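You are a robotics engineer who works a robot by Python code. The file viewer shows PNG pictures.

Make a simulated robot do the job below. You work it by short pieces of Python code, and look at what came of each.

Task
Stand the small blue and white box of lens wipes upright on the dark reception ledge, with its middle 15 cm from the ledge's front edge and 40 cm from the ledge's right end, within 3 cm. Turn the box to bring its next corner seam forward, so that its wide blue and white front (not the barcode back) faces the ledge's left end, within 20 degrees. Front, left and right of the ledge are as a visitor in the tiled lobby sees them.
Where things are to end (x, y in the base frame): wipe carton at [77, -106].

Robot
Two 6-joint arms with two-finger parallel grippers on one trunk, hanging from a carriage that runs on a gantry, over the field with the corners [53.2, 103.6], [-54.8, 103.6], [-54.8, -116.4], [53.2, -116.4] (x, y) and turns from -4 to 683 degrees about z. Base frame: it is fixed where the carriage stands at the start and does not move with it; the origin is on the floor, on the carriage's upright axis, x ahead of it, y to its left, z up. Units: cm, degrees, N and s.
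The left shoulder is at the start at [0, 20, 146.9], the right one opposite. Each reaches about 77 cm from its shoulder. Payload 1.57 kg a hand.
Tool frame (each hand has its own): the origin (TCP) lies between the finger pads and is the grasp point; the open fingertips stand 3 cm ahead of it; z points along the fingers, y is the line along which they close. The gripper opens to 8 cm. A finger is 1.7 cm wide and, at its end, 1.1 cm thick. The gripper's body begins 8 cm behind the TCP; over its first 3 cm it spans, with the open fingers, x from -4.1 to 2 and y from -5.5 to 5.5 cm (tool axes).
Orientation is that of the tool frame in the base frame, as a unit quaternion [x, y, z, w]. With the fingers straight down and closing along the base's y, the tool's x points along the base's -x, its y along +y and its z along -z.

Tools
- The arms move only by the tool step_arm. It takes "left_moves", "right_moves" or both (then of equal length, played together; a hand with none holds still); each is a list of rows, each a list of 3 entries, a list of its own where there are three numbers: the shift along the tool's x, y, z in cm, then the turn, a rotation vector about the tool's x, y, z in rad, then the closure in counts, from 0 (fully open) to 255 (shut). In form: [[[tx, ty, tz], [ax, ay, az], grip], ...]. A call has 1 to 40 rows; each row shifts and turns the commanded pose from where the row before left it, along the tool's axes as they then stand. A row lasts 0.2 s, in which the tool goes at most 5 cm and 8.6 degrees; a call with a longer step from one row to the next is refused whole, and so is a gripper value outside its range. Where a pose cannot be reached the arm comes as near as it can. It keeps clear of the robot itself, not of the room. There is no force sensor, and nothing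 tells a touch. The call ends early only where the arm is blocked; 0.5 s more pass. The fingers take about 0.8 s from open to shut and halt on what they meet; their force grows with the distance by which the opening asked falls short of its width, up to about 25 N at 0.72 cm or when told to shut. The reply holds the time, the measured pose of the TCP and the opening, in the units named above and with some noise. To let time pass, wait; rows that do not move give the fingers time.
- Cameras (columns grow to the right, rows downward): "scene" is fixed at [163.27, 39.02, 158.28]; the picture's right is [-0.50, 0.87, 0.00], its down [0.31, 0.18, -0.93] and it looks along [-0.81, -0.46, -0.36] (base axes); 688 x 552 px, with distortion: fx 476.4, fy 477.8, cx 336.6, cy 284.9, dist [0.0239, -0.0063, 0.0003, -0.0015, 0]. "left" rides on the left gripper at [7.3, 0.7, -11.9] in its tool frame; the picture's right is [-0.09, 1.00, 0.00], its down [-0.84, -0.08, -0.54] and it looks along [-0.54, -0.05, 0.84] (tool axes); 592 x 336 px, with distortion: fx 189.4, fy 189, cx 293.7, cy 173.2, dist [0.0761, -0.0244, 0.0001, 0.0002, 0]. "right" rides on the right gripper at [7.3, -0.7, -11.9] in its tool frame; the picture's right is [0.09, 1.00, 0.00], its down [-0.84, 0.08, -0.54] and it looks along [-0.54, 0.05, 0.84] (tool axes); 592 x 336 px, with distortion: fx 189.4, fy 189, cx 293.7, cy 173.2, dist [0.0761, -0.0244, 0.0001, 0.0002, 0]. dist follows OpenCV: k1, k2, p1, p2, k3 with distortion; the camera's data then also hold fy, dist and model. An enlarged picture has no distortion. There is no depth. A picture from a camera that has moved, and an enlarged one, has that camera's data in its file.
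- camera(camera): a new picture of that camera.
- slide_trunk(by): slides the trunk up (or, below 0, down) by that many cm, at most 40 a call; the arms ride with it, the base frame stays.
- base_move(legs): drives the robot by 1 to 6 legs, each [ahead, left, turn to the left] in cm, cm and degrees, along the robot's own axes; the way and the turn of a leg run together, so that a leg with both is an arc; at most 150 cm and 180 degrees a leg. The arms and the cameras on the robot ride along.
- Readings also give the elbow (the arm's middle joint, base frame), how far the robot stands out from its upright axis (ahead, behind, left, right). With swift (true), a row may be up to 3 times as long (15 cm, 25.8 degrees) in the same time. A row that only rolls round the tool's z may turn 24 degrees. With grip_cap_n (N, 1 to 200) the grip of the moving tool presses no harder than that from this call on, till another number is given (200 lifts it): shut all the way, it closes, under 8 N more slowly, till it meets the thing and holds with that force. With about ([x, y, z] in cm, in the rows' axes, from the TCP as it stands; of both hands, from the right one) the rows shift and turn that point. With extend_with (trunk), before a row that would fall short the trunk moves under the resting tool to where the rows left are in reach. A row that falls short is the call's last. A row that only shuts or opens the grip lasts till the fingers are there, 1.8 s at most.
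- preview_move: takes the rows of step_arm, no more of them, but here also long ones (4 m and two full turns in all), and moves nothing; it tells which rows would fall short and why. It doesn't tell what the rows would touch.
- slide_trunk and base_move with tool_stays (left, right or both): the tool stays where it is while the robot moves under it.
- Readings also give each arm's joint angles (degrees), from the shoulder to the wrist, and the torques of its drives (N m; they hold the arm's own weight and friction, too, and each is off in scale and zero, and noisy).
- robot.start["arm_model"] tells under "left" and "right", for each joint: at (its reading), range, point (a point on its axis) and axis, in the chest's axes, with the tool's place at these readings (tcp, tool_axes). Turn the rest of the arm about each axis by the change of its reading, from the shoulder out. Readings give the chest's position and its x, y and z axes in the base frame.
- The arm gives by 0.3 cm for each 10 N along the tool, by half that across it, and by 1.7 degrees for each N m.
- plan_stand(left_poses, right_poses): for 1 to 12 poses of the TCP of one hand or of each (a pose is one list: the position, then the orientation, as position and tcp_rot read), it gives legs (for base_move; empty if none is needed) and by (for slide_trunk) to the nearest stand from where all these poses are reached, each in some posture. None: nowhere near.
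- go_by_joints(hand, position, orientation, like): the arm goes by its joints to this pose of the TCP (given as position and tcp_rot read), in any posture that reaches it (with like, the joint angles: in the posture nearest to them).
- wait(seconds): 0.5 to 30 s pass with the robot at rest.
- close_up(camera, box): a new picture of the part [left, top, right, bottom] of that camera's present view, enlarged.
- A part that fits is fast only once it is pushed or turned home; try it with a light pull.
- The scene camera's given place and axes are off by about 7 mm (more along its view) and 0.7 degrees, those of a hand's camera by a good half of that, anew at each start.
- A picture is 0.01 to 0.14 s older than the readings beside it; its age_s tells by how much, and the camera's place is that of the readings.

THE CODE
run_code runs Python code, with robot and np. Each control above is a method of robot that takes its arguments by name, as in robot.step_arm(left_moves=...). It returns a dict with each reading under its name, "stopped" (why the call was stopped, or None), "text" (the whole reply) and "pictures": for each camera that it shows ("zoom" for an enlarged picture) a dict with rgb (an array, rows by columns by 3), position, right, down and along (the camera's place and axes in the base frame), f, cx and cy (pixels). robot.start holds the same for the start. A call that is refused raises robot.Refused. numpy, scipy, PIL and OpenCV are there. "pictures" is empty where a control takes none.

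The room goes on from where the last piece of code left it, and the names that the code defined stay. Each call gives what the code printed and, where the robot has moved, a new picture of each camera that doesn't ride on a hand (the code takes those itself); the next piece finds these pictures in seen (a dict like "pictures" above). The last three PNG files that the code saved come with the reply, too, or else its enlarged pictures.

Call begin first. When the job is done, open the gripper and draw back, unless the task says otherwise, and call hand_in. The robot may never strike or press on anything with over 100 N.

Request:
begin()

```text
The code runs in /workdir/runs/start0.
time_s: 0.0
left_position: [51.96, 19.88, 111.91]
left_tcp_rot: [0.001, 0.876, 0.0, 0.482]
left_finger_gap: 8.01
left_joint angles: [0.1, 12.8, 0.0, 99.8, 0.3, -55.0, -0.3]
left_joint torques: [0.4, 8.67, 0.22, 4.55, 0.1, 1.09, -0.09]
left_elbow: [10.09, 19.97, 118.02]
right_position: [52.03, -19.91, 111.98]
right_tcp_rot: [0.0, 0.876, 0.0, 0.482]
right_finger_gap: 7.96
right_joint angles: [0.0, 12.9, 0.0, 99.8, 0.0, -55.0, 0.0]
right_joint torques: [-0.32, 10.39, -0.01, 4.59, 0.01, 1.27, 0.08]
right_elbow: [10.16, -20.14, 118.02]
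trunk travel left (down, up): [-54.8, 8.8]
robot x, y, heading: [0.09, 0.24, 0.4]
stands out: [55.0, 9.4, 26.3, 26.3]
chest position: [-0.05, 0.0, 146.83]
chest axes: [[1.0, 0.0, 0.0], [0.0, 1.0, 0.0], [0.0, 0.0, 1.0]]
at 0 s; pictures: scene
```

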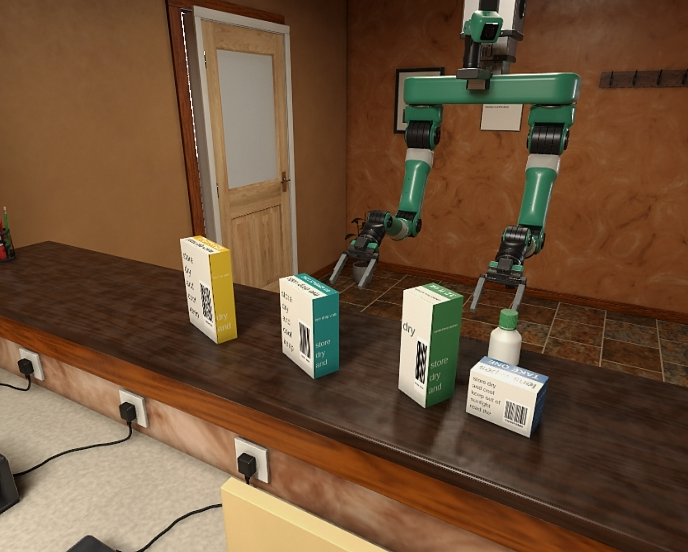

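```python
from PIL import Image
import json
print({k:v for k,v in robot.start.items() if k not in('pictures','text')})
def save(p,name,scale=1):
    im=Image.fromarray(np.asarray(p['rgb']).astype('uint8'))
    if scale!=1: im=im.resize((int(im.width*scale),int(im.height*scale)),Image.LANCZOS)
    im.save(name)
r=robot.camera(camera='left'); save(r['pictures']['left'],'l.png',2)
print({k:v for k,v in r['pictures']['left'].items() if k!='rgb'})
r=robot.camera(camera='right'); save(r['pictures']['right'],'r.png',2)
r=robot.close_up(camera='scene',box=[420,290,590,450]); save(r['pictures']['zoom'],'z.png')
print({k:v for k,v in r['pictures']['zoom'].items() if k!='rgb'})
```

```text
{'stopped': None, 'time_s': 0.0, 'left_position': [51.96, 19.88, 111.91], 'left_tcp_rot': [0.001, 0.876, 0.0, 0.482], 'left_finger_gap': 8.01, 'left_joint angles': [0.1, 12.8, 0.0, 99.8, 0.3, -55.0, -0.3], 'left_joint torques': [0.4, 8.67, 0.22, 4.55, 0.1, 1.09, -0.09], 'left_elbow': [10.09, 19.97, 118.02], 'right_position': [52.03, -19.91, 111.98], 'right_tcp_rot': [0.0, 0.876, 0.0, 0.482], 'right_finger_gap': 7.96, 'right_joint angles': [0.0, 12.9, 0.0, 99.8, 0.0, -55.0, 0.0], 'right_joint torques': [-0.32, 10.39, -0.01, 4.59, 0.01, 1.27, 0.08], 'right_elbow': [10.16, -20.14, 118.02], 'trunk travel left (down, up)': [-54.8, 8.8], 'robot x, y, heading': [0.09, 0.24, 0.4], 'stands out': [55.0, 9.4, 26.3, 26.3], 'chest position': [-0.05, 0.0, 146.83], 'chest axes': [[1.0, 0.0, 0.0], [0.0, 1.0, 0.0], [0.0, 0.0, 1.0]], 'arm_model': {'left': {'at': [0.07, 12.83, 0.0, 99.8, 0.27, -55.0, -0.25], 'range': [[-107.0, 107.0], [-66.0, 124.0], [0.0, 0.0], [2.0, 147.0], [-164.0, 164.0], [-55.0, 115.0], [-172.0, 172.0]], 'point': [[0.0, 19.96, 9.52], [0.0, 19.96, 0.0], [2.02, 19.96, -8.86], [9.98, 19.97, -28.79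], [18.21, 19.98, -28.98], [32.97, 19.99, -22.83], [38.88, 19.97, -26.58]], 'axis': [[0.0, 0.0, 1.0], [0.0012, -1.0, 0.0], [0.0, 0.0, 0.0], [0.0012, -1.0, 0.0], [-0.923, -0.0011, -0.3848], [-0.0007, -1.0, 0.0043], [-0.8446, 0.0029, 0.5354]], 'slides': [False, False, False, False, False, False, False], 'tcp': [51.97, 19.93, -34.88], 'tool_axes': [[-0.5354, 0.0011, -0.8446], [0.003, 1.0, -0.0006], [0.8446, -0.0029, -0.5354]]}, 'right': {'at': [0.0, 12.86, 0.0, 99.8, -0.03, -55.0, 0.03], 'range': [[-107.0, 107.0], [-66.0, 124.0], [0.0, 0.0], [2.0, 147.0], [-164.0, 164.0], [-55.0, 115.0], [-172.0, 172.0]], 'point': [[0.0, -19.96, 9.52], [0.0, -19.96, 0.0], [2.02, -19.96, -8.86], [10.0, -19.96, -28.78], [18.23, -19.96, -28.97], [32.98, -19.96, -22.81], [38.9, -19.96, -26.56]], 'axis': [[0.0, 0.0, -1.0], [0.0, -1.0, 0.0], [0.0, 0.0, 0.0], [0.0, -1.0, 0.0], [0.9228, 0.0, 0.3853], [-0.0001, -1.0, 0.0004], [0.8449, -0.0004, -0.5349]], 'slides': [False, False, False, False, False, False, False], 'tcp': [51.99, -19.96, -34.85], 'tool_axes': [[-0.5349, 0.0003, -0.8449], [0.0005, 1.0, 0.0001], [0.8449, -0.0004, -0.5349]]}}}
{'position': array([ 38.  ,  20.79, 112.02]), 'right': array([0.0537, 0.9956, 0.0759]), 'down': array([-0.009 , -0.0755,  0.9971]), 'along': array([ 0.9985, -0.0542,  0.0049]), 'f': 189.4, 'cx': 293.7, 'cy': 173.2, 'fy': 189.0, 'dist': array([ 0.0761, -0.0244,  0.0001,  0.0002,  0.    ]), 'model': 'radial', 'age_s': 0.043}
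{'position': array([163.27,  39.02, 158.28]), 'right': array([-0.4978,  0.8673,  0.    ]), 'down': array([ 0.3135,  0.1799, -0.9324]), 'along': array([-0.8086, -0.4642, -0.3615]), 'f': 1640.6, 'cx': -234.1, 'cy': -17.4, 'age_s': 0.052}
at 0 s; pictures: l.png, r.png, z.png
```

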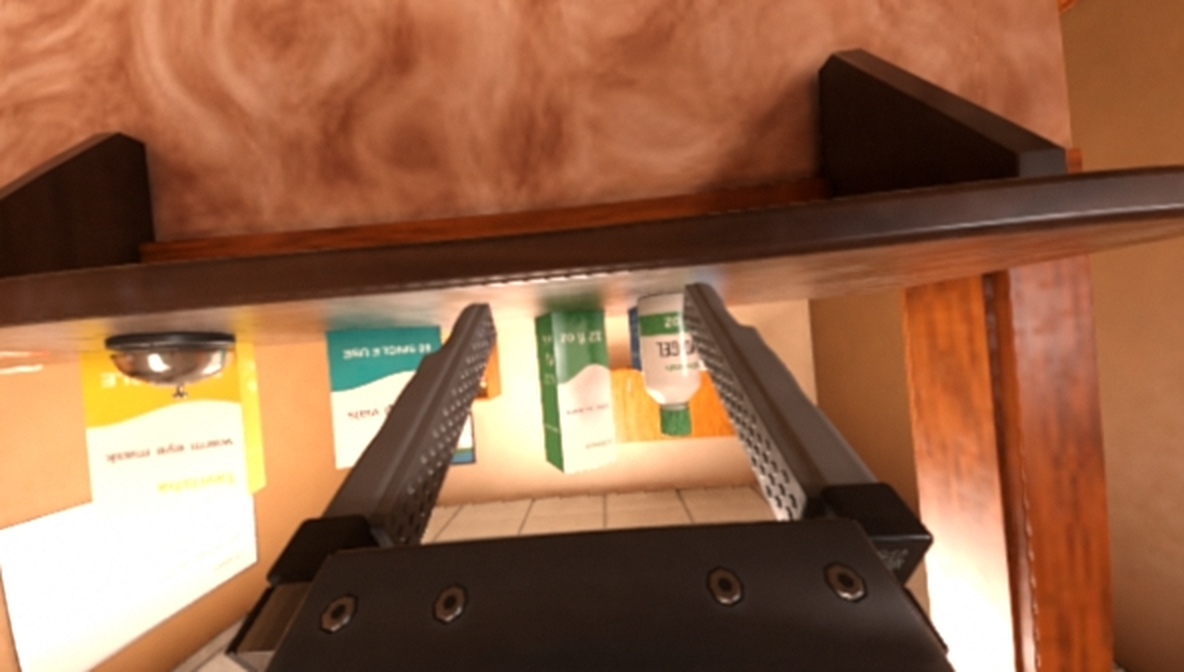

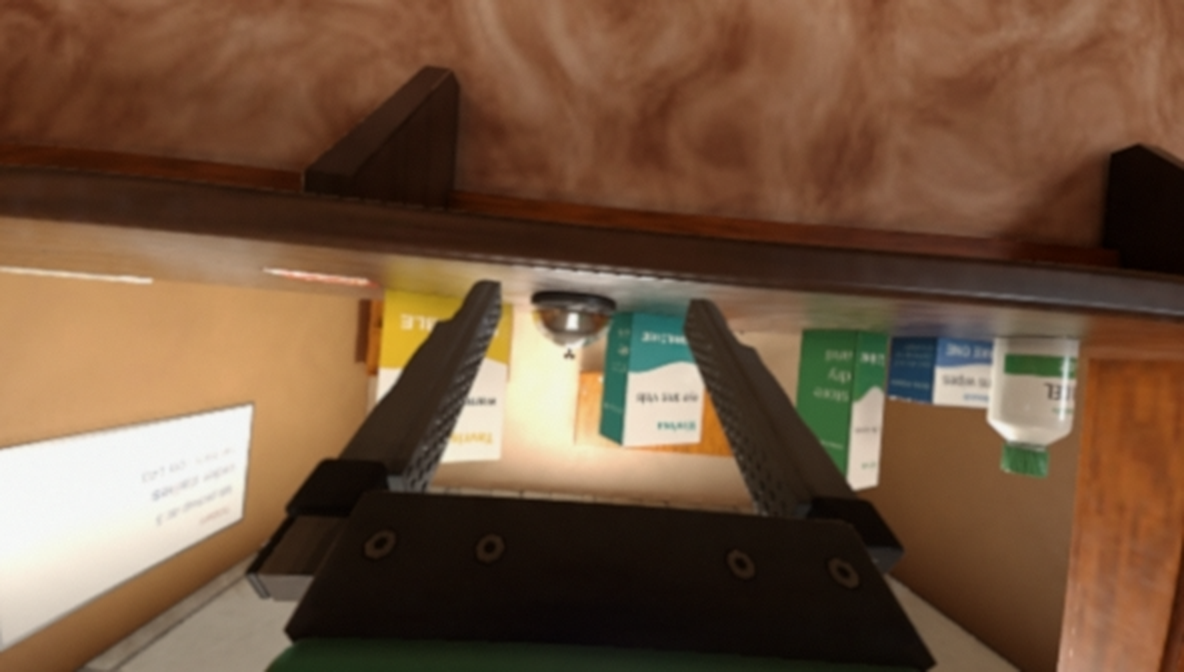

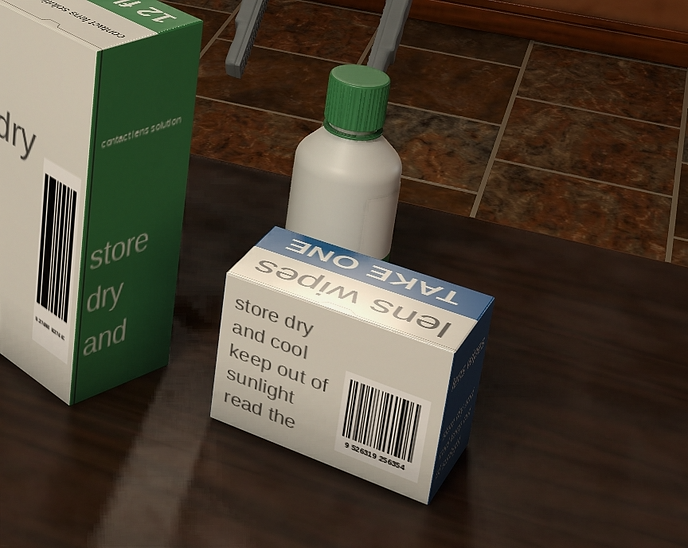

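```python
import cv2
from scipy.spatial.transform import Rotation as R
def ray(p,u,v):
    if 'dist' in p and p.get('dist') is not None:
        K=np.array([[p['f'],0,p['cx']],[0,p.get('fy',p['f']),p['cy']],[0,0,1]])
        x,y=cv2.undistortPoints(np.array([[[u,v]]],float),K,np.array(p['dist'],float))[0,0]
    else:
        x,y=(u-p['cx'])/p['f'],(v-p['cy'])/p.get('fy',p['f'])
    d=np.array(p['along'])+x*np.array(p['right'])+y*np.array(p['down'])
    return np.array(p['position'],float),d/np.linalg.norm(d)
def onz(p,u,v,z):
    o,d=ray(p,u,v); return o+d*(z-o[2])/d[2]
def tri(*obs):
    A=np.zeros((3,3));b=np.zeros(3);rs=[]
    for p,u,v in obs:
        o,d=ray(p,u,v);M=np.eye(3)-np.outer(d,d);A+=M;b+=M@o;rs.append((o,M))
    X=np.linalg.solve(A,b)
    return X.round(2),[round(float(np.linalg.norm(M@(X-o))),2) for o,M in rs]
def proj(p,X):
    d=np.array(X,float)-np.array(p['position'])
    c=np.array([d@p['right'],d@p['down'],d@p['along']])
    K=np.array([[p['f'],0,p['cx']],[0,p.get('fy',p['f']),p['cy']],[0,0,1]])
    return cv2.projectPoints(c[None],np.zeros(3),np.zeros(3),K,np.array(p.get('dist',np.zeros(5)),float))[0][0,0]
Z0=r['pictures']['zoom']
L0=robot.camera(camera='left')['pictures']['left']; R0=robot.camera(camera='right')['pictures']['right']
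S0=robot.camera(camera='scene')['pictures']['scene']
print('cap top',tri((Z0,360,77),(L0,338,217),(R0,513,236)))
print('green top', tri((Z0,100,50),(Z0,100,50),(L0,300,230)))
for z in (104,106,108):
    print(z,[onz(Z0,u,v,z).round(1) for u,v in [(211,417),(428,504),(466,448),(72,404),(167,365)]])
    print('  edge',[onz(S0,u,v,z).round(1) for u,v in [(50,241),(250,287),(600,369),(687,388),(0,305),(400,445),(620,550)]])
save(S0,'s.png',2)
Image.fromarray(L0['rgb'][::-1,::-1]).resize((1184,672)).save('l.png')
```

```text
cap top (array([ 76.53,  26.73, 121.52]), [0.36, 0.18, 0.2])
green top (array([ 97.77,  18.46, 129.5 ]), [0.41, 0.41, 0.81])
104 [array([ 86.5,  22.8, 104. ]), array([ 88.2,  34.3, 104. ]), array([ 82.4,  35.3, 104. ]), array([ 89.1,  15.9, 104. ]), array([ 82.9,  19.3, 104. ])]
  edge [array([  57.1, -156.7,  104. ]), array([ 56.8, -53.2, 104. ]), array([ 56.9,  43.6, 104. ]), array([ 56.3,  59. , 104. ]), array([ 102.4, -105. ,  104. ]), array([101.2,  15.7, 104. ]), array([105.4,  48.1, 104. ])]
106 [array([ 89.3,  23.4, 106. ]), array([ 91. ,  34.5, 106. ]), array([ 85.4,  35.4, 106. ]), array([ 91.9,  16.7, 106. ]), array([ 85.8,  20. , 106. ])]
  edge [array([  61. , -149.4,  106. ]), array([ 60.8, -49.8, 106. ]), array([ 60.9,  43.5, 106. ]), array([ 60.2,  58.3, 106. ]), array([104.7, -99.7, 106. ]), array([103.5,  16.6, 106. ]), array([107.6,  47.7, 106. ])]
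108 [array([ 92.1,  24. , 108. ]), array([ 93.7,  34.7, 108. ]), array([ 88.4,  35.6, 108. ]), array([ 94.6,  17.6, 108. ]), array([ 88.8,  20.8, 108. ])]
  edge [array([  64.9, -142.2,  108. ]), array([ 64.7, -46.4, 108. ]), array([ 64.8,  43.3, 108. ]), array([ 64.2,  57.6, 108. ]), array([106.9, -94.4, 108. ]), array([105.7,  17.4, 108. ]), array([109.7,  47.4, 108. ])]
at 0 s; pictures: s.png, l.png
```

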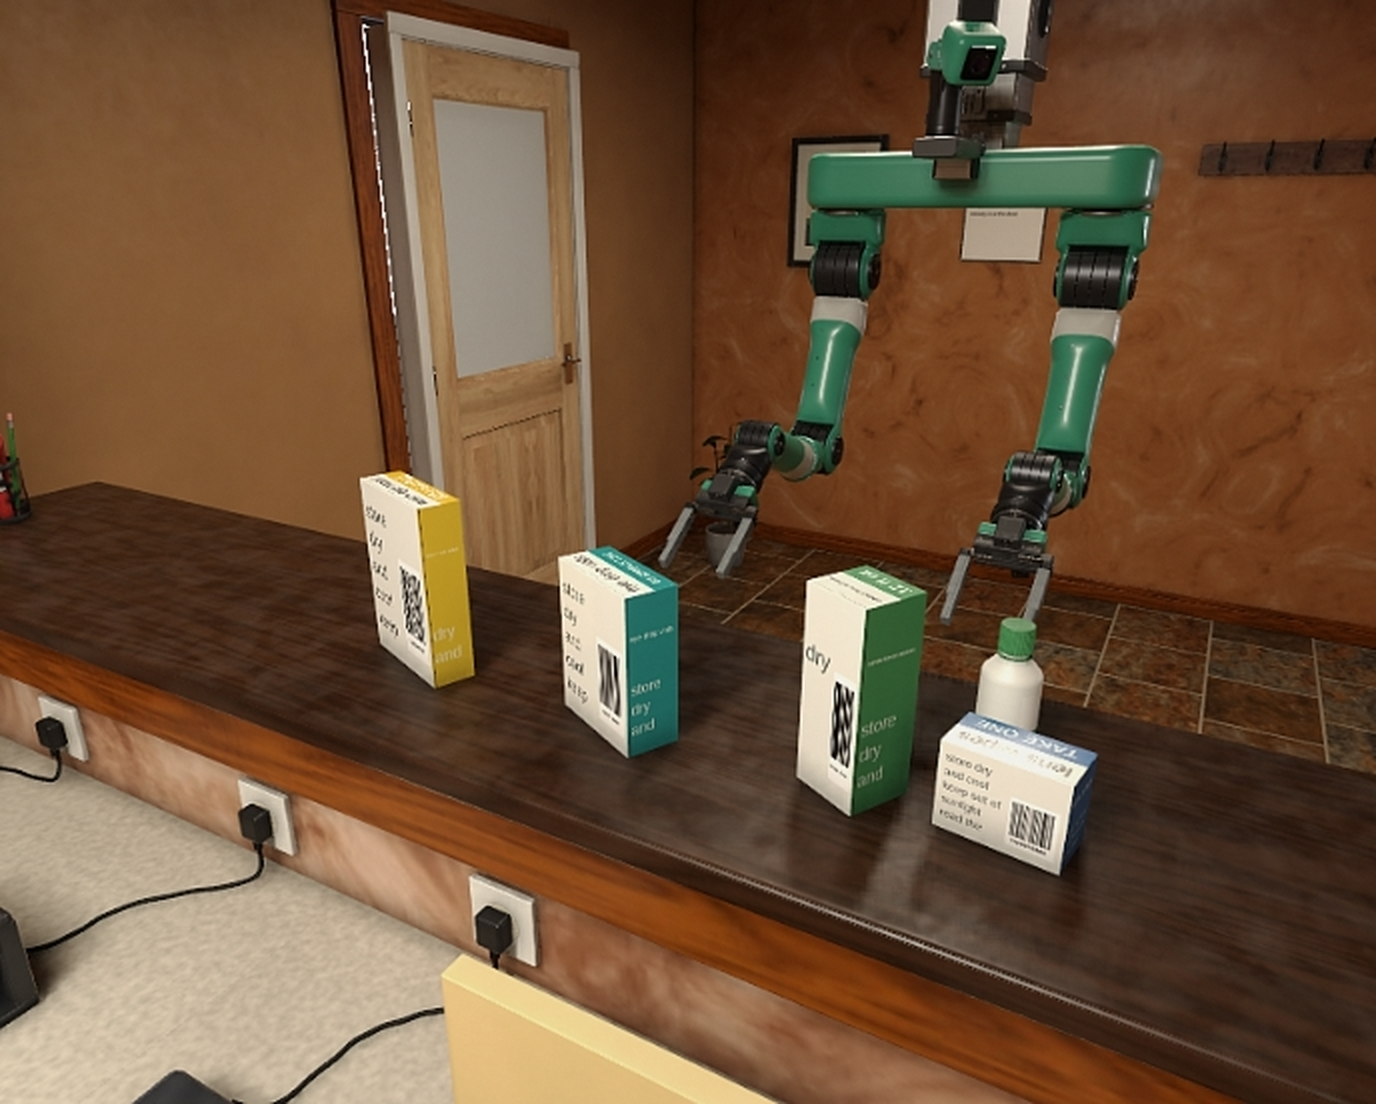

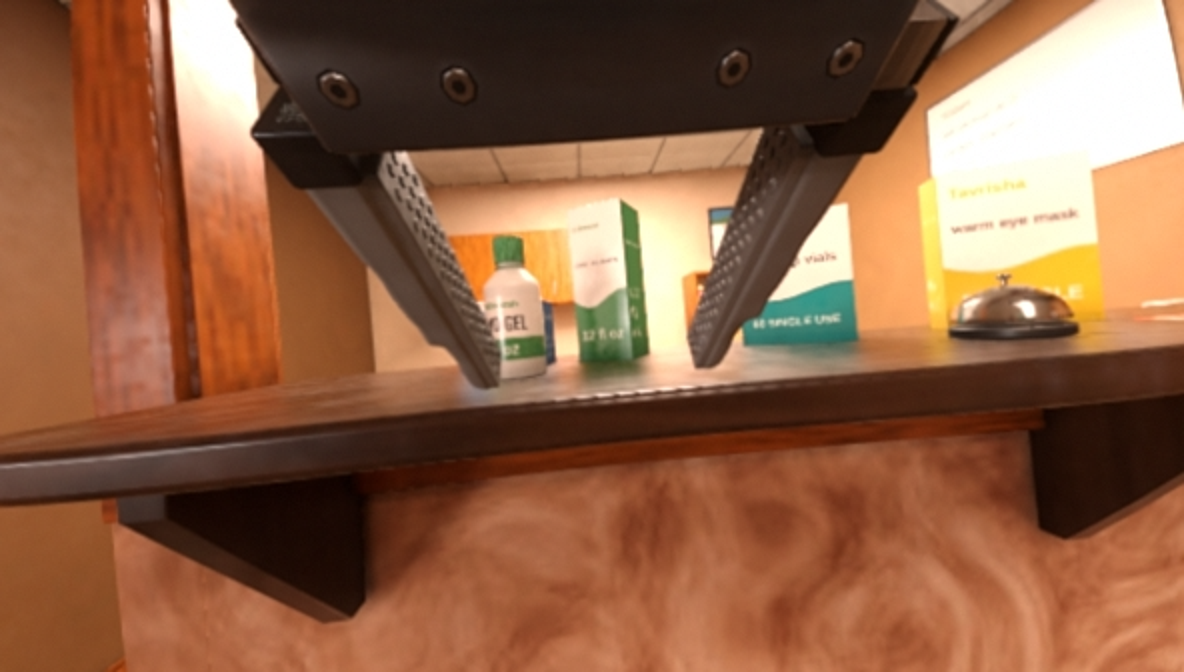

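```python
from scipy.optimize import least_squares
AM=robot.start['arm_model']
def fk(hand,q,allp=False):
    m=AM[hand]; Rm=np.eye(3); t=np.zeros(3); pts=[]
    for i in range(7):
        a=np.array(m['axis'][i]); p=np.array(m['point'][i])
        pts.append(Rm@p+t)
        if np.linalg.norm(a)<.5: continue
        Ri=R.from_rotvec(a/np.linalg.norm(a)*np.radians(q[i]-m['at'][i])).as_matrix()
        t=t+Rm@(p-Ri@p); Rm=Rm@Ri
    P=Rm@np.array(m['tcp'])+t; O=Rm@np.array(m['tool_axes']).T
    return (P,O,pts) if allp else (P,O)
print(fk('left',AM['left']['at']), R.from_quat(robot.start['left_tcp_rot']).as_matrix())
idx=[0,1,3,4,5,6]
def ik(hand,P,O,chest,head,q0):
    Rh=R.from_euler('z',head,degrees=True).as_matrix()
    Pc=Rh.T@(np.array(P)-np.array(chest)); Oc=Rh.T@O
    rg=np.array(AM[hand]['range'])[idx]
    def f(x):
        q=np.zeros(7);q[idx]=x;p,o=fk(hand,q)
        return np.r_[p-Pc,30*R.from_matrix(o@Oc.T).as_rotvec()]
    x0=np.clip(np.array(q0,float)[idx],rg[:,0]+.1,rg[:,1]-.1)
    s=least_squares(f,x0,bounds=(rg[:,0],rg[:,1]),max_nfev=60)
    q=np.zeros(7);q[idx]=s.x
    return q,np.linalg.norm(s.fun),np.min(np.minimum(s.x-rg[:,0],rg[:,1]-s.x))
def grasp_O(lang,phi,sx):
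    l=np.array([np.cos(np.radians(lang)),np.sin(np.radians(lang)),0]);ez=np.array([0,0,1.]);f=np.radians(phi)
    z=-np.cos(f)*ez-np.sin(f)*l; x=sx*(np.cos(f)*l-np.sin(f)*ez); y=np.cross(z,x)
    return np.c_[x,y,z]
import time
t=time.time()
for hand in ('right','left'):
  sy=-20 if hand=='right' else 20
  for phi in (25,):
    for sx in (1,-1):
      O=grasp_O(81,phi,sx)
      for ch in ([42,38-sy,155],[42,45-sy,155]):
        for q0 in ([0,40,0,60,150,90,90],[0,40,0,60,-150,90,-90],[0,40,0,60,150,90,-90],[0,40,0,60,-150,90,90]):
            q,e,m=ik(hand,[88.7,29.6,112],O,ch,0,q0)
            if e<.1: print(hand,phi,sx,ch,q.round(),round(m,1))
print(time.time()-t)
```

```text
(array([ 51.97,  19.93, -34.88]), array([[-5.354e-01,  3.000e-03,  8.446e-01],
       [ 1.100e-03,  1.000e+00, -2.900e-03],
       [-8.446e-01, -6.000e-04, -5.354e-01]])) [[-5.35211028e-01  1.75252400e-03  8.44716570e-01]
 [ 1.75252400e-03  9.99997999e-01 -9.64288322e-04]
 [-8.44716570e-01  9.64288322e-04 -5.35213029e-01]]
right 25 1 [42, 58, 155] [ -1.  49.   0.  36. 155.  90. -79.] 8.6
right 25 1 [42, 58, 155] [ -1.  49.   0.  36. 155.  90. -79.] 8.6
right 25 1 [42, 65, 155] [  7.  51.   0.  32. 155.  85. -85.] 9.1
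right 25 1 [42, 65, 155] [  7.  51.   0.  32. 155.  85. -85.] 9.1
right 25 -1 [42, 58, 155] [ -1.  49.   0.  36. 155.  90. 101.] 8.6
right 25 -1 [42, 65, 155] [  7.  51.   0.  32. 155.  85.  95.] 9.1
left 25 1 [42, 18, 155] [   1.   49.    0.   36. -155.   90.   79.] 8.6
left 25 1 [42, 18, 155] [   1.   49.    0.   36. -155.   90.   79.] 8.6
left 25 1 [42, 25, 155] [  -7.   51.    0.   32. -155.   85.   85.] 9.1
left 25 1 [42, 25, 155] [  -7.   51.    0.   32. -155.   85.   85.] 9.1
left 25 -1 [42, 18, 155] [   1.   49.    0.   36. -155.   90. -101.] 8.6
left 25 -1 [42, 25, 155] [  -7.   51.    0.   32. -155.   85.  -95.] 9.1
1.2907252311706543
at 0 s; pictures: none, as the robot has not moved
```

```python
for hand in ('right','left'):
  sy=-20 if hand=='right' else 20
  s5=155 if hand=='right' else -155
  for phi in (22,25,30):
      O=grasp_O(0,phi,1)
      for shx,shy in ((52,-60),(52,-55),(52,-65),(52,-70),(72,-56),(72,-60)):
            ch=[shx,shy-sy,155]
            q,e,m=ik(hand,[77,-106,112],O,ch,0,[60 if hand=='right' else -60,50,0,30,s5,100,-np.sign(s5)*90])
            print(hand,phi,(shx,shy),q.round(),round(e,2),round(m,1))
```

```text
right 22 (52, -60) [ 54.  62.   0.  14. 163.  84. -52.] 5.5 1.4
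right 22 (52, -55) [ 57.  63.   0.  14. 162.  80. -55.] 8.62 1.9
right 22 (52, -65) [ 51.  61.   0.  14. 163.  87. -49.] 2.54 0.8
right 22 (52, -70) [ 47.  54.   0.  27. 164.  96. -47.] 0.0 0.0
right 22 (72, -56) [ 75.  60.   0.  14. 159.  79. -71.] 1.73 5.4
right 22 (72, -60) [ 74.  47.   0.  41. 159.  94. -74.] 0.0 5.2
right 25 (52, -60) [ 53.  62.   0.  14. 161.  85. -51.] 6.11 3.5
right 25 (52, -55) [ 56.  63.   0.  14. 160.  82. -54.] 9.19 4.1
right 25 (52, -65) [ 50.  61.   0.  14. 161.  88. -48.] 3.19 2.7
right 25 (52, -70) [ 46.  59.   0.  14. 162.  91. -44.] 0.45 1.8
right 25 (72, -56) [ 74.  60.   0.  14. 156.  80. -69.] 2.09 8.1
right 25 (72, -60) [ 73.  49.   0.  36. 156.  93. -72.] 0.0 7.8
right 30 (52, -60) [ 52.  62.   0.  14. 157.  87. -50.] 7.15 6.8
right 30 (52, -55) [ 55.  63.   0.  14. 156.  84. -53.] 10.16 7.6
right 30 (52, -65) [ 49.  60.   0.  14. 158.  90. -47.] 4.3 5.9
right 30 (52, -70) [ 45.  59.   0.  14. 159.  93. -43.] 1.64 4.7
right 30 (72, -56) [ 72.  59.   0.  14. 152.  81. -67.] 2.76 12.4
right 30 (72, -60) [ 71.  56.   0.  18. 152.  86. -66.] 0.0 12.2
left 22 (52, -60) [ -54.   62.    0.   14. -163.   84.   52.] 5.45 1.4
left 22 (52, -55) [ -57.   63.    0.   14. -162.   80.   55.] 8.57 1.9
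left 22 (52, -65) [ -51.   61.    0.   14. -163.   87.   49.] 2.48 0.8
left 22 (52, -70) [ -47.   54.    0.   28. -164.   97.   47.] 0.0 0.0
left 22 (72, -56) [ -75.   60.    0.   14. -159.   79.   71.] 1.66 5.4
left 22 (72, -60) [ -74.   47.    0.   41. -159.   95.   74.] 0.0 5.1
left 25 (52, -60) [ -53.   62.    0.   14. -161.   85.   51.] 6.05 3.5
left 25 (52, -55) [ -56.   63.    0.   14. -160.   82.   54.] 9.13 4.0
left 25 (52, -65) [ -50.   61.    0.   14. -161.   88.   48.] 3.14 2.7
left 25 (52, -70) [ -46.   59.    0.   14. -162.   91.   44.] 0.4 1.7
left 25 (72, -56) [ -74.   60.    0.   14. -156.   80.   69.] 2.03 8.0
left 25 (72, -60) [ -72.   49.    0.   37. -156.   93.   72.] 0.0 7.8
left 30 (52, -60) [ -52.   62.    0.   14. -157.   87.   50.] 7.1 6.8
left 30 (52, -55) [ -55.   63.    0.   14. -156.   84.   53.] 10.11 7.6
left 30 (52, -65) [ -49.   60.    0.   14. -158.   90.   47.] 4.25 5.9
left 30 (52, -70) [ -45.   59.    0.   14. -159.   93.   43.] 1.59 4.6
left 30 (72, -56) [ -72.   59.    0.   14. -152.   82.   67.] 2.69 12.4
left 30 (72, -60) [ -71.   55.    0.   22. -152.   88.   67.] 0.0 12.2
at 0 s; pictures: none, as the robot has not moved
```

```python
def brief(r):
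    print({k:r[k] for k in ('stopped','time_s','left_position','left_tcp_rot','left_finger_gap','left_joint angles','right_position','robot x, y, heading','chest position') if k in r})
r=robot.slide_trunk(by=8); brief(r)
r=robot.base_move(legs=[[-12,0,0]]); brief(r)
r=robot.base_move(legs=[[0,0,90]]); brief(r)
a=robot.camera(camera='left')['pictures']['left']
Image.fromarray(a['rgb'][::-1,::-1]).resize((1184,672)).save('l.png')
```

```text
{'stopped': None, 'time_s': 1.5, 'left_position': [52.0, 19.85, 119.88], 'left_tcp_rot': [0.001, 0.876, 0.0, 0.482], 'left_finger_gap': 8.01, 'left_joint angles': [0.1, 12.8, 0.0, 99.7, 0.3, -54.9, -0.3], 'right_position': [51.95, -19.91, 119.87], 'robot x, y, heading': [0.09, 0.24, 0.4], 'chest position': [-0.01, 0.04, 154.87]}
{'stopped': None, 'time_s': 2.9, 'left_position': [40.16, 20.03, 119.9], 'left_tcp_rot': [0.001, 0.876, 0.0, 0.482], 'left_finger_gap': 8.01, 'left_joint angles': [0.1, 12.8, 0.0, 99.9, 0.3, -55.1, -0.3], 'right_position': [40.3, -19.95, 120.04], 'robot x, y, heading': [-11.94, -0.29, -0.1], 'chest position': [-11.82, -0.11, 154.77]}
{'stopped': None, 'time_s': 7.0, 'left_position': [-33.11, 51.39, 119.95], 'left_tcp_rot': [0.627, -0.612, -0.345, -0.337], 'left_finger_gap': 8.01, 'left_joint angles': [0.1, 12.8, 0.0, 99.9, 0.4, -55.1, -0.4], 'right_position': [6.8, 52.51, 119.95], 'robot x, y, heading': [-11.62, -0.1, 91.3], 'chest position': [-11.81, -0.11, 154.77]}
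at 7 s; pictures: scene, l.png
```

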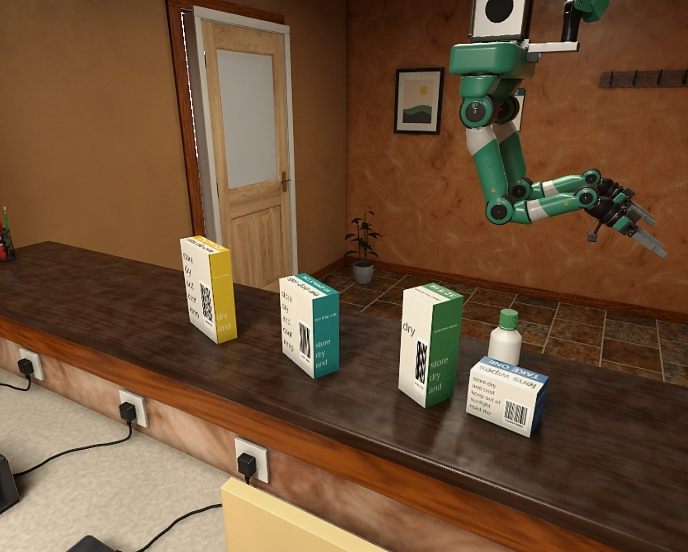

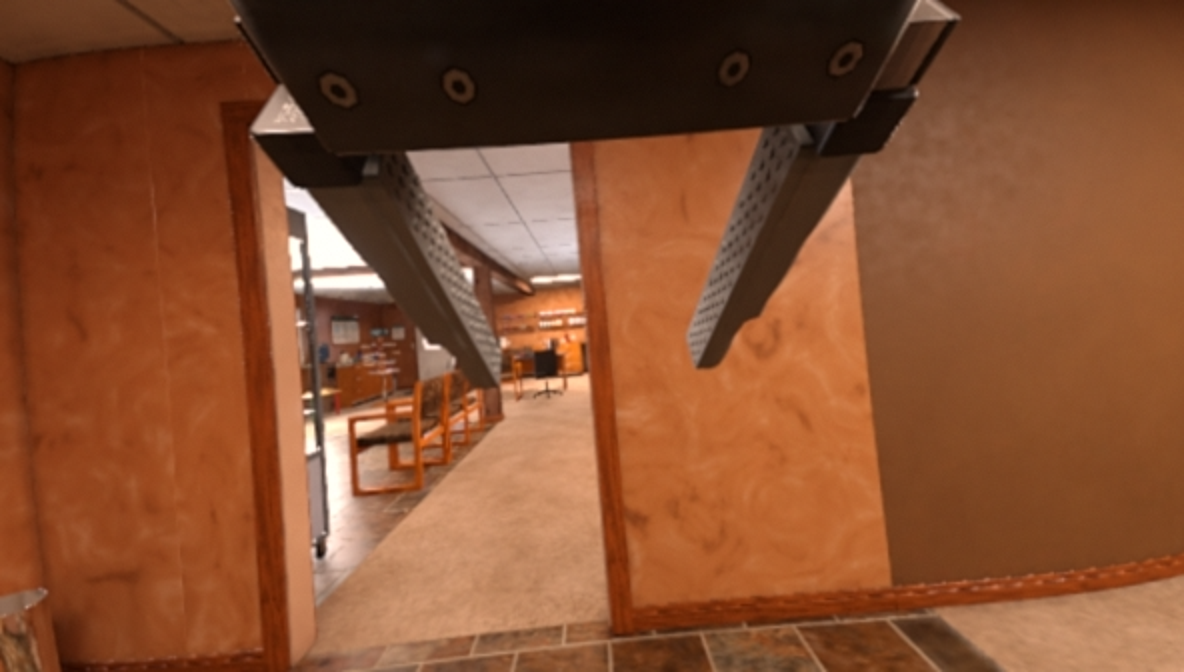

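```python
r=robot.base_move(legs=[[0,0,95],[0,0,94]]); brief(r)
def chest(r):
    return np.array(r['chest position']), np.array(r['chest axes']).T
def pose_from_q(hand,q,r):
    c,A=chest(r);P,O=fk(hand,q);return c+A@P,A@O
q=[30,55,0,45,-155,100,79]
P,O=pose_from_q('left',q,r);print(P,O.round(2))
a=robot.camera(camera='left')['pictures']['left']
Image.fromarray(a['rgb'][::-1,::-1]).resize((1184,672)).save('l.png')
```

```text
{'stopped': None, 'time_s': 15.3, 'left_position': [17.4, -47.27, 120.03], 'left_tcp_rot': [0.561, 0.673, -0.309, 0.369], 'left_finger_gap': 8.01, 'left_joint angles': [0.1, 12.8, 0.0, 99.9, 0.4, -55.1, -0.4], 'right_position': [-21.91, -54.77, 120.01], 'robot x, y, heading': [-11.49, -0.08, -79.3], 'chest position': [-11.79, -0.11, 154.77]}
[ 33.30212438 -40.61521508 120.47278752] [[ 0.84  0.44 -0.33]
 [ 0.37 -0.89 -0.26]
 [-0.41  0.1  -0.91]]
at 15 s; pictures: scene, l.png
```

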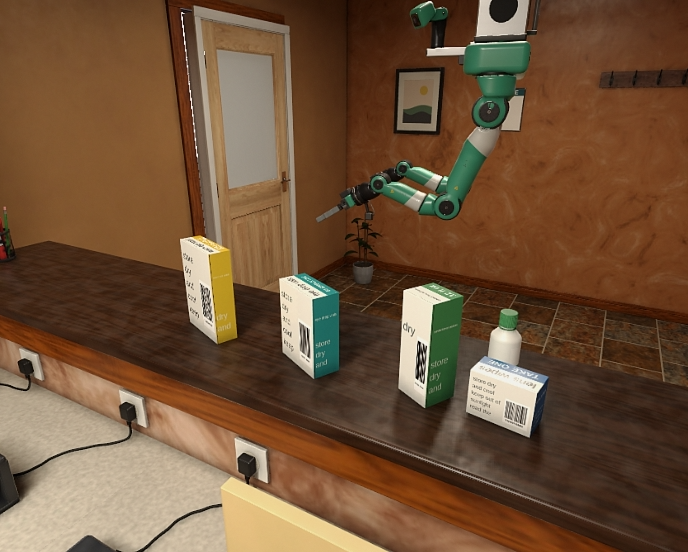

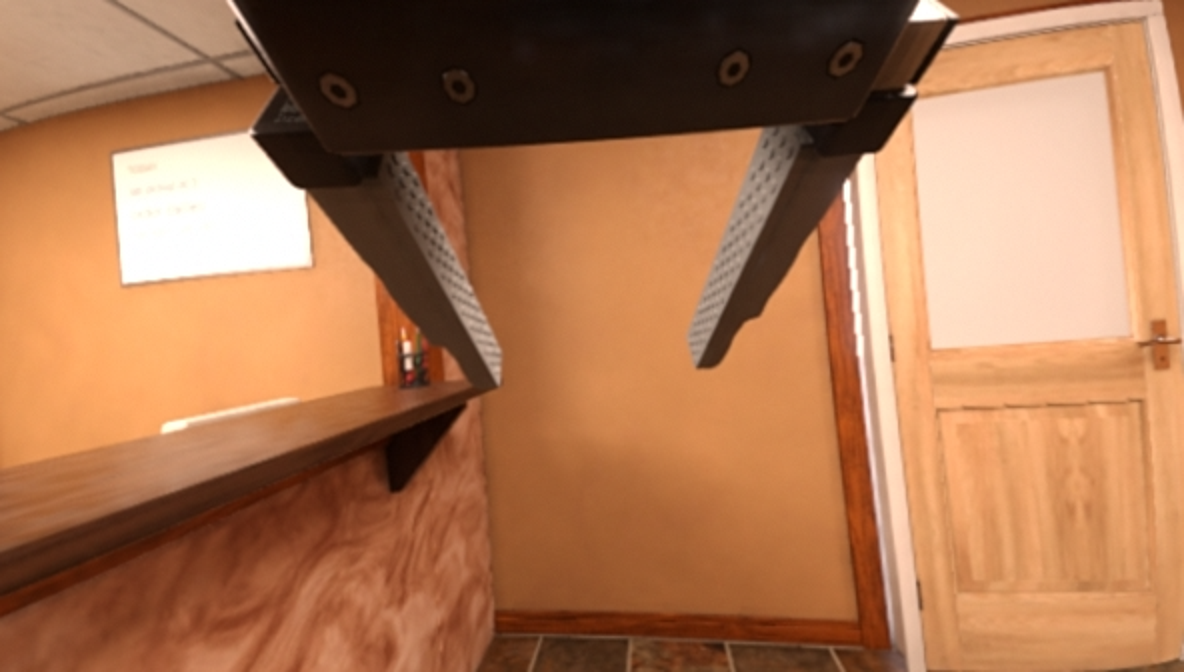

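```python
for q in ([30,70,0,35,-155,105,79],[30,75,0,30,-155,105,79],[30,80,0,28,-155,108,79]):
    P,O=pose_from_q('left',q,r);print(P,O[:,2].round(2))
q=[30,75,0,30,-155,105,79]
P,O=pose_from_q('left',q,r)
r=robot.go_by_joints(hand='left',position=P.round(2).tolist(),orientation=R.from_matrix(O).as_quat().tolist(),like=q);brief(r)
a=robot.camera(camera='left')['pictures']['left'];save(a,'l.png',2)
```

```text
[ 35.09637124 -42.43803939 129.87673532] [-0.33 -0.25 -0.91]
[ 35.43210276 -42.83075419 132.48426254] [-0.33 -0.25 -0.91]
[ 35.54750945 -42.74904684 136.29690236] [-0.32 -0.24 -0.92]
{'stopped': None, 'time_s': 19.3, 'left_position': [35.52, -42.79, 132.62], 'left_tcp_rot': [0.958, 0.195, -0.189, 0.091], 'left_finger_gap': 8.01, 'left_joint angles': [30.0, 75.9, 0.0, 27.9, -155.0, 104.0, 78.6], 'right_position': [-21.96, -54.77, 120.01], 'robot x, y, heading': [-11.49, -0.08, -79.4], 'chest position': [-11.8, -0.11, 154.77]}
at 19 s; pictures: scene, l.png
```

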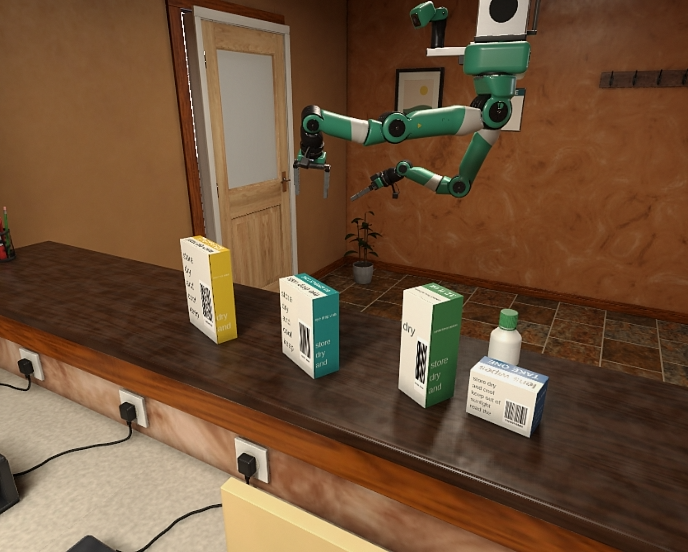

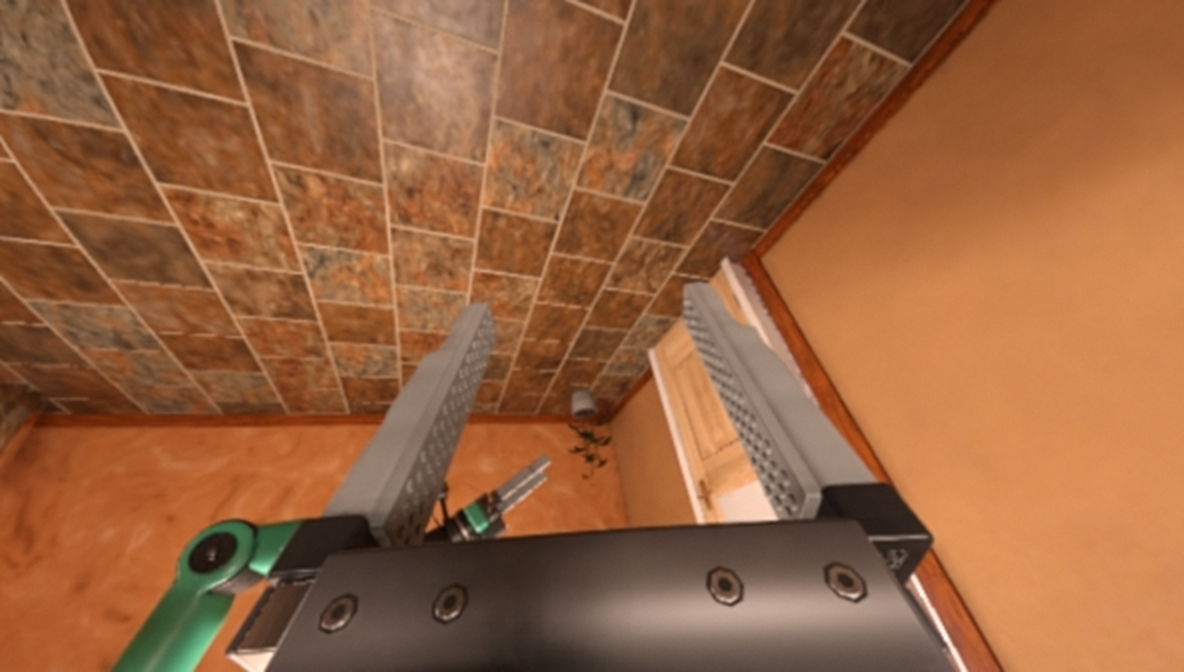

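```python
hd=280.6
O=grasp_O(81,25,-1)
for base in ([24,34],[27,34],[22,36]):
  for z in (111.5,120,128,135,140):
    q,e,m=ik('left',[88.7,29.6,z],O,base+[154.8],hd,[80,60,0,40,-155,95,-100]);print(base,z,q.round(),round(e,2),round(m,1))
O2=grasp_O(0,25,-1)
for base in ([52,-66],[52,-68],[50,-66]):
  for z in (111.5,120,128,135):
    q,e,m=ik('left',[77,-106,z],O2,base+[154.8],hd,[0,60,0,40,-155,95,-100]);print(base,z,q.round(),round(e,2),round(m,1))
```

```text
[24, 34] 111.5 [  81.   43.    0.   48. -155.   95.  -99.] 0.0 8.7
[24, 34] 120 [  81.   44.    0.   67. -153.  113.  -91.] 0.0 2.0
[24, 34] 128 [  81.   56.    0.   56. -152.  115.  -89.] 3.68 0.0
[24, 34] 135 [  81.   75.    0.   32. -153.  115.  -91.] 5.76 0.0
[24, 34] 140 [  81.   88.    0.   17. -153.  115.  -92.] 5.89 0.0
[27, 34] 111.5 [  81.   34.    0.   64. -155.  102.  -96.] 0.0 9.2
[27, 34] 120 [  81.   38.    0.   75. -152.  115.  -89.] 1.38 0.0
[27, 34] 128 [  81.   52.    0.   62. -150.  115.  -88.] 6.22 0.0
[27, 34] 135 [  81.   78.    0.   27. -153.  115.  -93.] 8.4 0.0
[27, 34] 140 [  81.   95.    0.    2. -155.  110.  -96.] 8.07 0.0
[22, 36] 111.5 [  79.   51.    0.   30. -155.   86. -101.] 0.0 8.8
[22, 36] 120 [  79.   49.    0.   56. -154.  107.  -91.] 0.0 7.7
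[22, 36] 128 [  78.   57.    0.   57. -152.  115.  -86.] 1.65 0.0
[22, 36] 135 [  78.   73.    0.   38. -152.  115.  -87.] 3.82 0.0
[22, 36] 140 [  78.   85.    0.   24. -153.  115.  -88.] 4.16 0.0
[52, -66] 111.5 [   8.   41.    0.   51. -156.  100. -106.] 0.0 8.0
[52, -66] 120 [   8.   44.    0.   65. -153.  115.  -99.] 0.84 0.0
[52, -66] 128 [   8.   60.    0.   46. -153.  115.  -99.] 5.0 0.0
[52, -66] 135 [   8.   89.    0.    2. -156.  106. -106.] 6.26 0.0
[52, -68] 111.5 [   9.   36.    0.   61. -156.  105. -105.] 0.0 8.3
[52, -68] 120 [   9.   41.    0.   68. -153.  115.  -99.] 2.34 0.0
[52, -68] 128 [   9.   60.    0.   45. -153.  115. -100.] 6.73 0.0
[52, -68] 135 [   9.   89.    0.    2. -156.  108. -107.] 7.79 0.0
[50, -66] 111.5 [  11.   44.    0.   47. -156.   99. -109.] 0.0 7.5
[50, -66] 120 [  10.   45.    0.   62. -154.  115. -101.] 0.65 0.0
[50, -66] 128 [  10.   62.    0.   43. -154.  115. -102.] 4.61 0.0
[50, -66] 135 [  10.   89.    0.    2. -156.  106. -109.] 5.71 0.0
at 19 s; pictures: none, as the robot has not moved
```

```python
for base in ([20,34],[19,34],[18,34],[17,34]):
  for z,cz in ((111.5,148),(111.5,145),(120,155),(128,155),(132,155),(135,155)):
    q,e,m=ik('left',[88.7,29.6,z],O,base+[cz],hd,[80,60,0,40,-155,95,-100]);print(base,z,cz,q.round(),round(e,2),round(m,1))
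print(r['trunk travel left (down, up)'])
```

```text
[20, 34] 111.5 148 [  81.   56.    0.   38. -155.   98.  -98.] 0.0 8.8
[20, 34] 111.5 145 [  81.   56.    0.   46. -155.  105.  -95.] 0.0 9.4
[20, 34] 120 155 [  81.   55.    0.   42. -155.  101.  -96.] 0.0 9.1
[20, 34] 128 155 [  81.   59.    0.   54. -153.  115.  -89.] 0.09 0.0
[20, 34] 132 155 [  81.   67.    0.   45. -152.  115.  -89.] 1.46 0.0
[20, 34] 135 155 [  81.   73.    0.   38. -153.  115.  -90.] 2.12 0.0
[19, 34] 111.5 148 [  81.   62.    0.   24. -155.   91. -101.] 0.0 8.6
[19, 34] 111.5 145 [  81.   60.    0.   37. -155.  100.  -97.] 0.0 9.0
[19, 34] 120 155 [  81.   60.    0.   32. -155.   96.  -99.] 0.0 8.7
[19, 34] 128 155 [  81.   62.    0.   47. -153.  112.  -91.] 0.0 3.0
[19, 34] 132 155 [  81.   67.    0.   45. -153.  115.  -89.] 0.54 0.0
[19, 34] 135 155 [  81.   73.    0.   39. -153.  115.  -89.] 1.21 0.0
[18, 34] 111.5 148 [  81.   67.    0.   14. -155.   85. -103.] 0.63 8.6
[18, 34] 111.5 145 [  81.   68.    0.   18. -155.   91. -101.] 0.0 8.6
[18, 34] 120 155 [  81.   68.    0.   14. -155.   87. -103.] 0.29 8.6
[18, 34] 128 155 [  81.   66.    0.   39. -154.  108.  -93.] 0.0 7.3
[18, 34] 132 155 [  81.   69.    0.   42. -153.  113.  -90.] 0.0 1.7
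[18, 34] 135 155 [  81.   73.    0.   40. -153.  115.  -89.] 0.29 0.0
[17, 34] 111.5 148 [  81.   67.    0.   14. -155.   85. -103.] 1.4 8.5
[17, 34] 111.5 145 [  81.   70.    0.   14. -155.   88. -102.] 0.76 8.5
[17, 34] 120 155 [  81.   68.    0.   14. -155.   87. -102.] 1.06 8.5
[17, 34] 128 155 [  81.   72.    0.   25. -155.  101.  -96.] 0.0 9.0
[17, 34] 132 155 [  81.   74.    0.   31. -154.  108.  -93.] 0.0 7.3
[17, 34] 135 155 [  81.   76.    0.   32. -154.  111.  -91.] 0.0 4.0
[-62.8, 0.8]
at 19 s; pictures: none, as the robot has not moved
```

```python
def height(p,ub,vb,ut,vt,z0):
    B=onz(p,ub,vb,z0);o,d=ray(p,ut,vt)
    s=(B[:2]-o[:2])@d[:2]/(d[:2]@d[:2]);return B.round(1),round((o+s*d)[2],1)
print('green',height(Z0,72,404,100,50,106.5),'wipes',height(Z0,428,504,456,352,106.5),height(Z0,211,417,226,273,106.5))
print('yellow',height(S0,218,343,209,254,106.5),'teal',height(S0,315,378,313,299,106.5))
q=[81,75,0,32,-154,110,-92]
P,O=pose_from_q('left',q,r);print(P)
def cur(r,h='left'):
    return np.array(r[h+'_position']),R.from_quat(r[h+'_tcp_rot']).as_matrix()
def drive(r,x,y,dh=0):
    c,A=chest(r);d=A.T@np.array([x-c[0],y-c[1],0])
    return robot.base_move(legs=[[float(d[0]),float(d[1]),dh]])
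r=robot.go_by_joints(hand='left',position=P.round(2).tolist(),orientation=R.from_matrix(O).as_quat().tolist(),like=q);brief(r)
r=drive(r,-3,34);brief(r)
H1=robot.camera(camera='left')['pictures']['left'];save(H1,'l.png',2)
```

```text
green (array([ 92.5,  16.9, 106.5]), np.float64(126.8)) wipes (array([ 91.7,  34.5, 106.5]), np.float64(115.1)) (array([ 90. ,  23.6, 106.5]), np.float64(115.1))
yellow (array([ 92.7, -32.7, 106.5]), np.float64(127.7)) teal (array([ 94.1,  -5.7, 106.5]), np.float64(123.6))
[ 59.82770039  -4.36640667 133.4124922 ]
{'stopped': None, 'time_s': 22.9, 'left_position': [59.75, -4.41, 133.47], 'left_tcp_rot': [-0.634, 0.742, -0.141, -0.164], 'left_finger_gap': 8.01, 'left_joint angles': [80.9, 74.4, 0.0, 33.3, -153.8, 110.4, -91.7], 'right_position': [-21.95, -54.77, 120.01], 'robot x, y, heading': [-11.49, -0.08, -79.4], 'chest position': [-11.8, -0.11, 154.77]}
{'stopped': None, 'time_s': 25.4, 'left_position': [68.63, 29.52, 133.38], 'left_tcp_rot': [-0.636, 0.741, -0.14, -0.164], 'left_finger_gap': 8.01, 'left_joint angles': [80.8, 74.2, 0.0, 33.6, -153.8, 110.5, -91.6], 'right_position': [-12.96, -21.27, 119.98], 'robot x, y, heading': [-2.7, 33.42, -79.1], 'chest position': [-2.85, 33.53, 154.74]}
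at 25 s; pictures: scene, l.png
```

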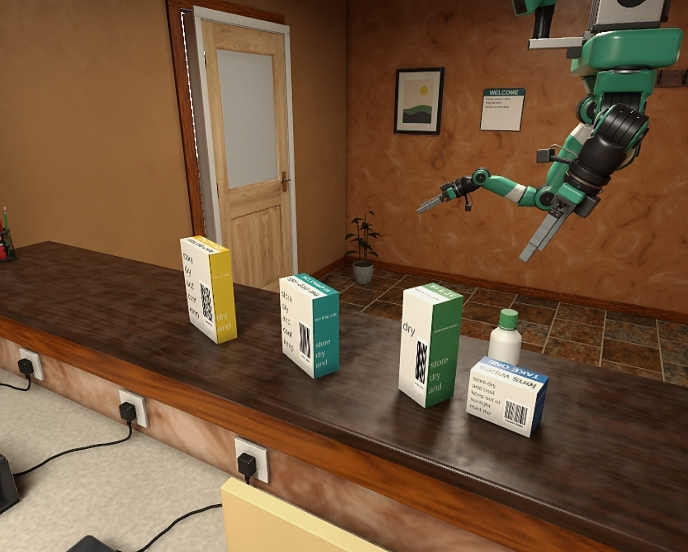

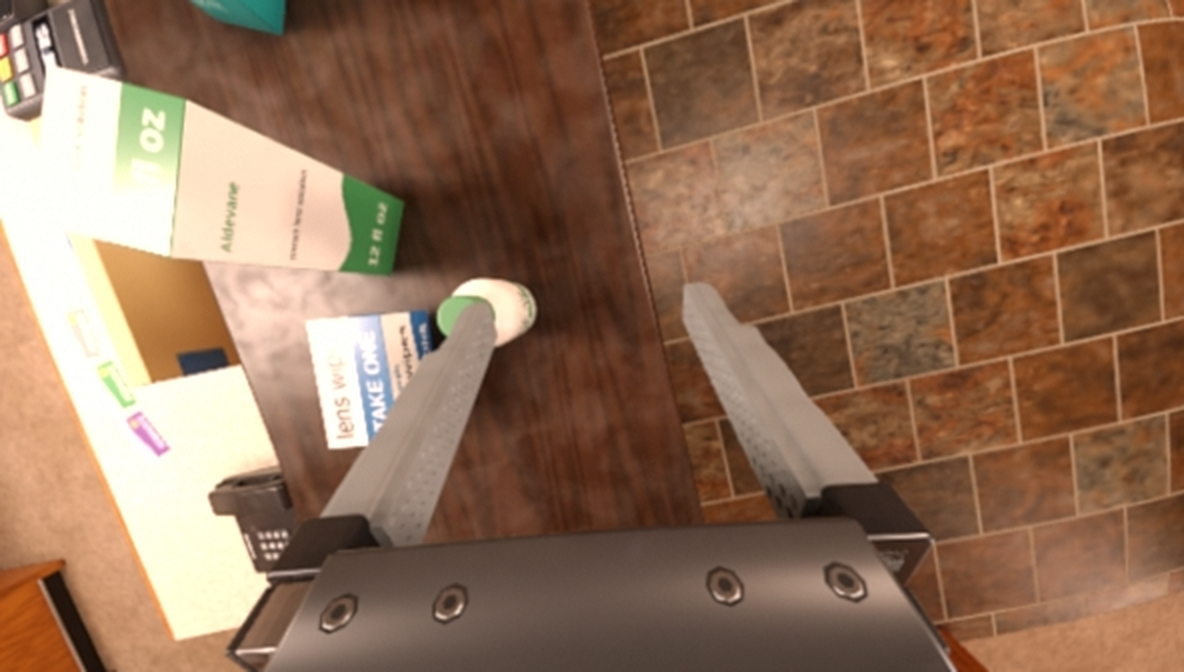

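```python
r=drive(r,18.5,34);brief(r)
H2=robot.camera(camera='left')['pictures']['left'];save(H2,'l.png',2)
u,v=proj(H2,[88.7,29.6,115])
Z2=robot.close_up(camera='left',box=[int(u-75),int(v-60),int(u+75),int(v+60)])['pictures']['zoom'];save(Z2,'z.png');print(Z2['rgb'].shape)
```

```text
{'stopped': None, 'time_s': 27.2, 'left_position': [89.92, 30.09, 133.41], 'left_tcp_rot': [-0.637, 0.74, -0.14, -0.163], 'left_finger_gap': 8.01, 'left_joint angles': [80.8, 74.2, 0.0, 33.6, -153.8, 110.5, -91.6], 'right_position': [8.6, -20.62, 120.07], 'robot x, y, heading': [18.56, 33.78, -79.1], 'chest position': [18.43, 34.16, 154.83]}
(335, 592, 3)
at 27 s; pictures: scene, l.png, z.png
```

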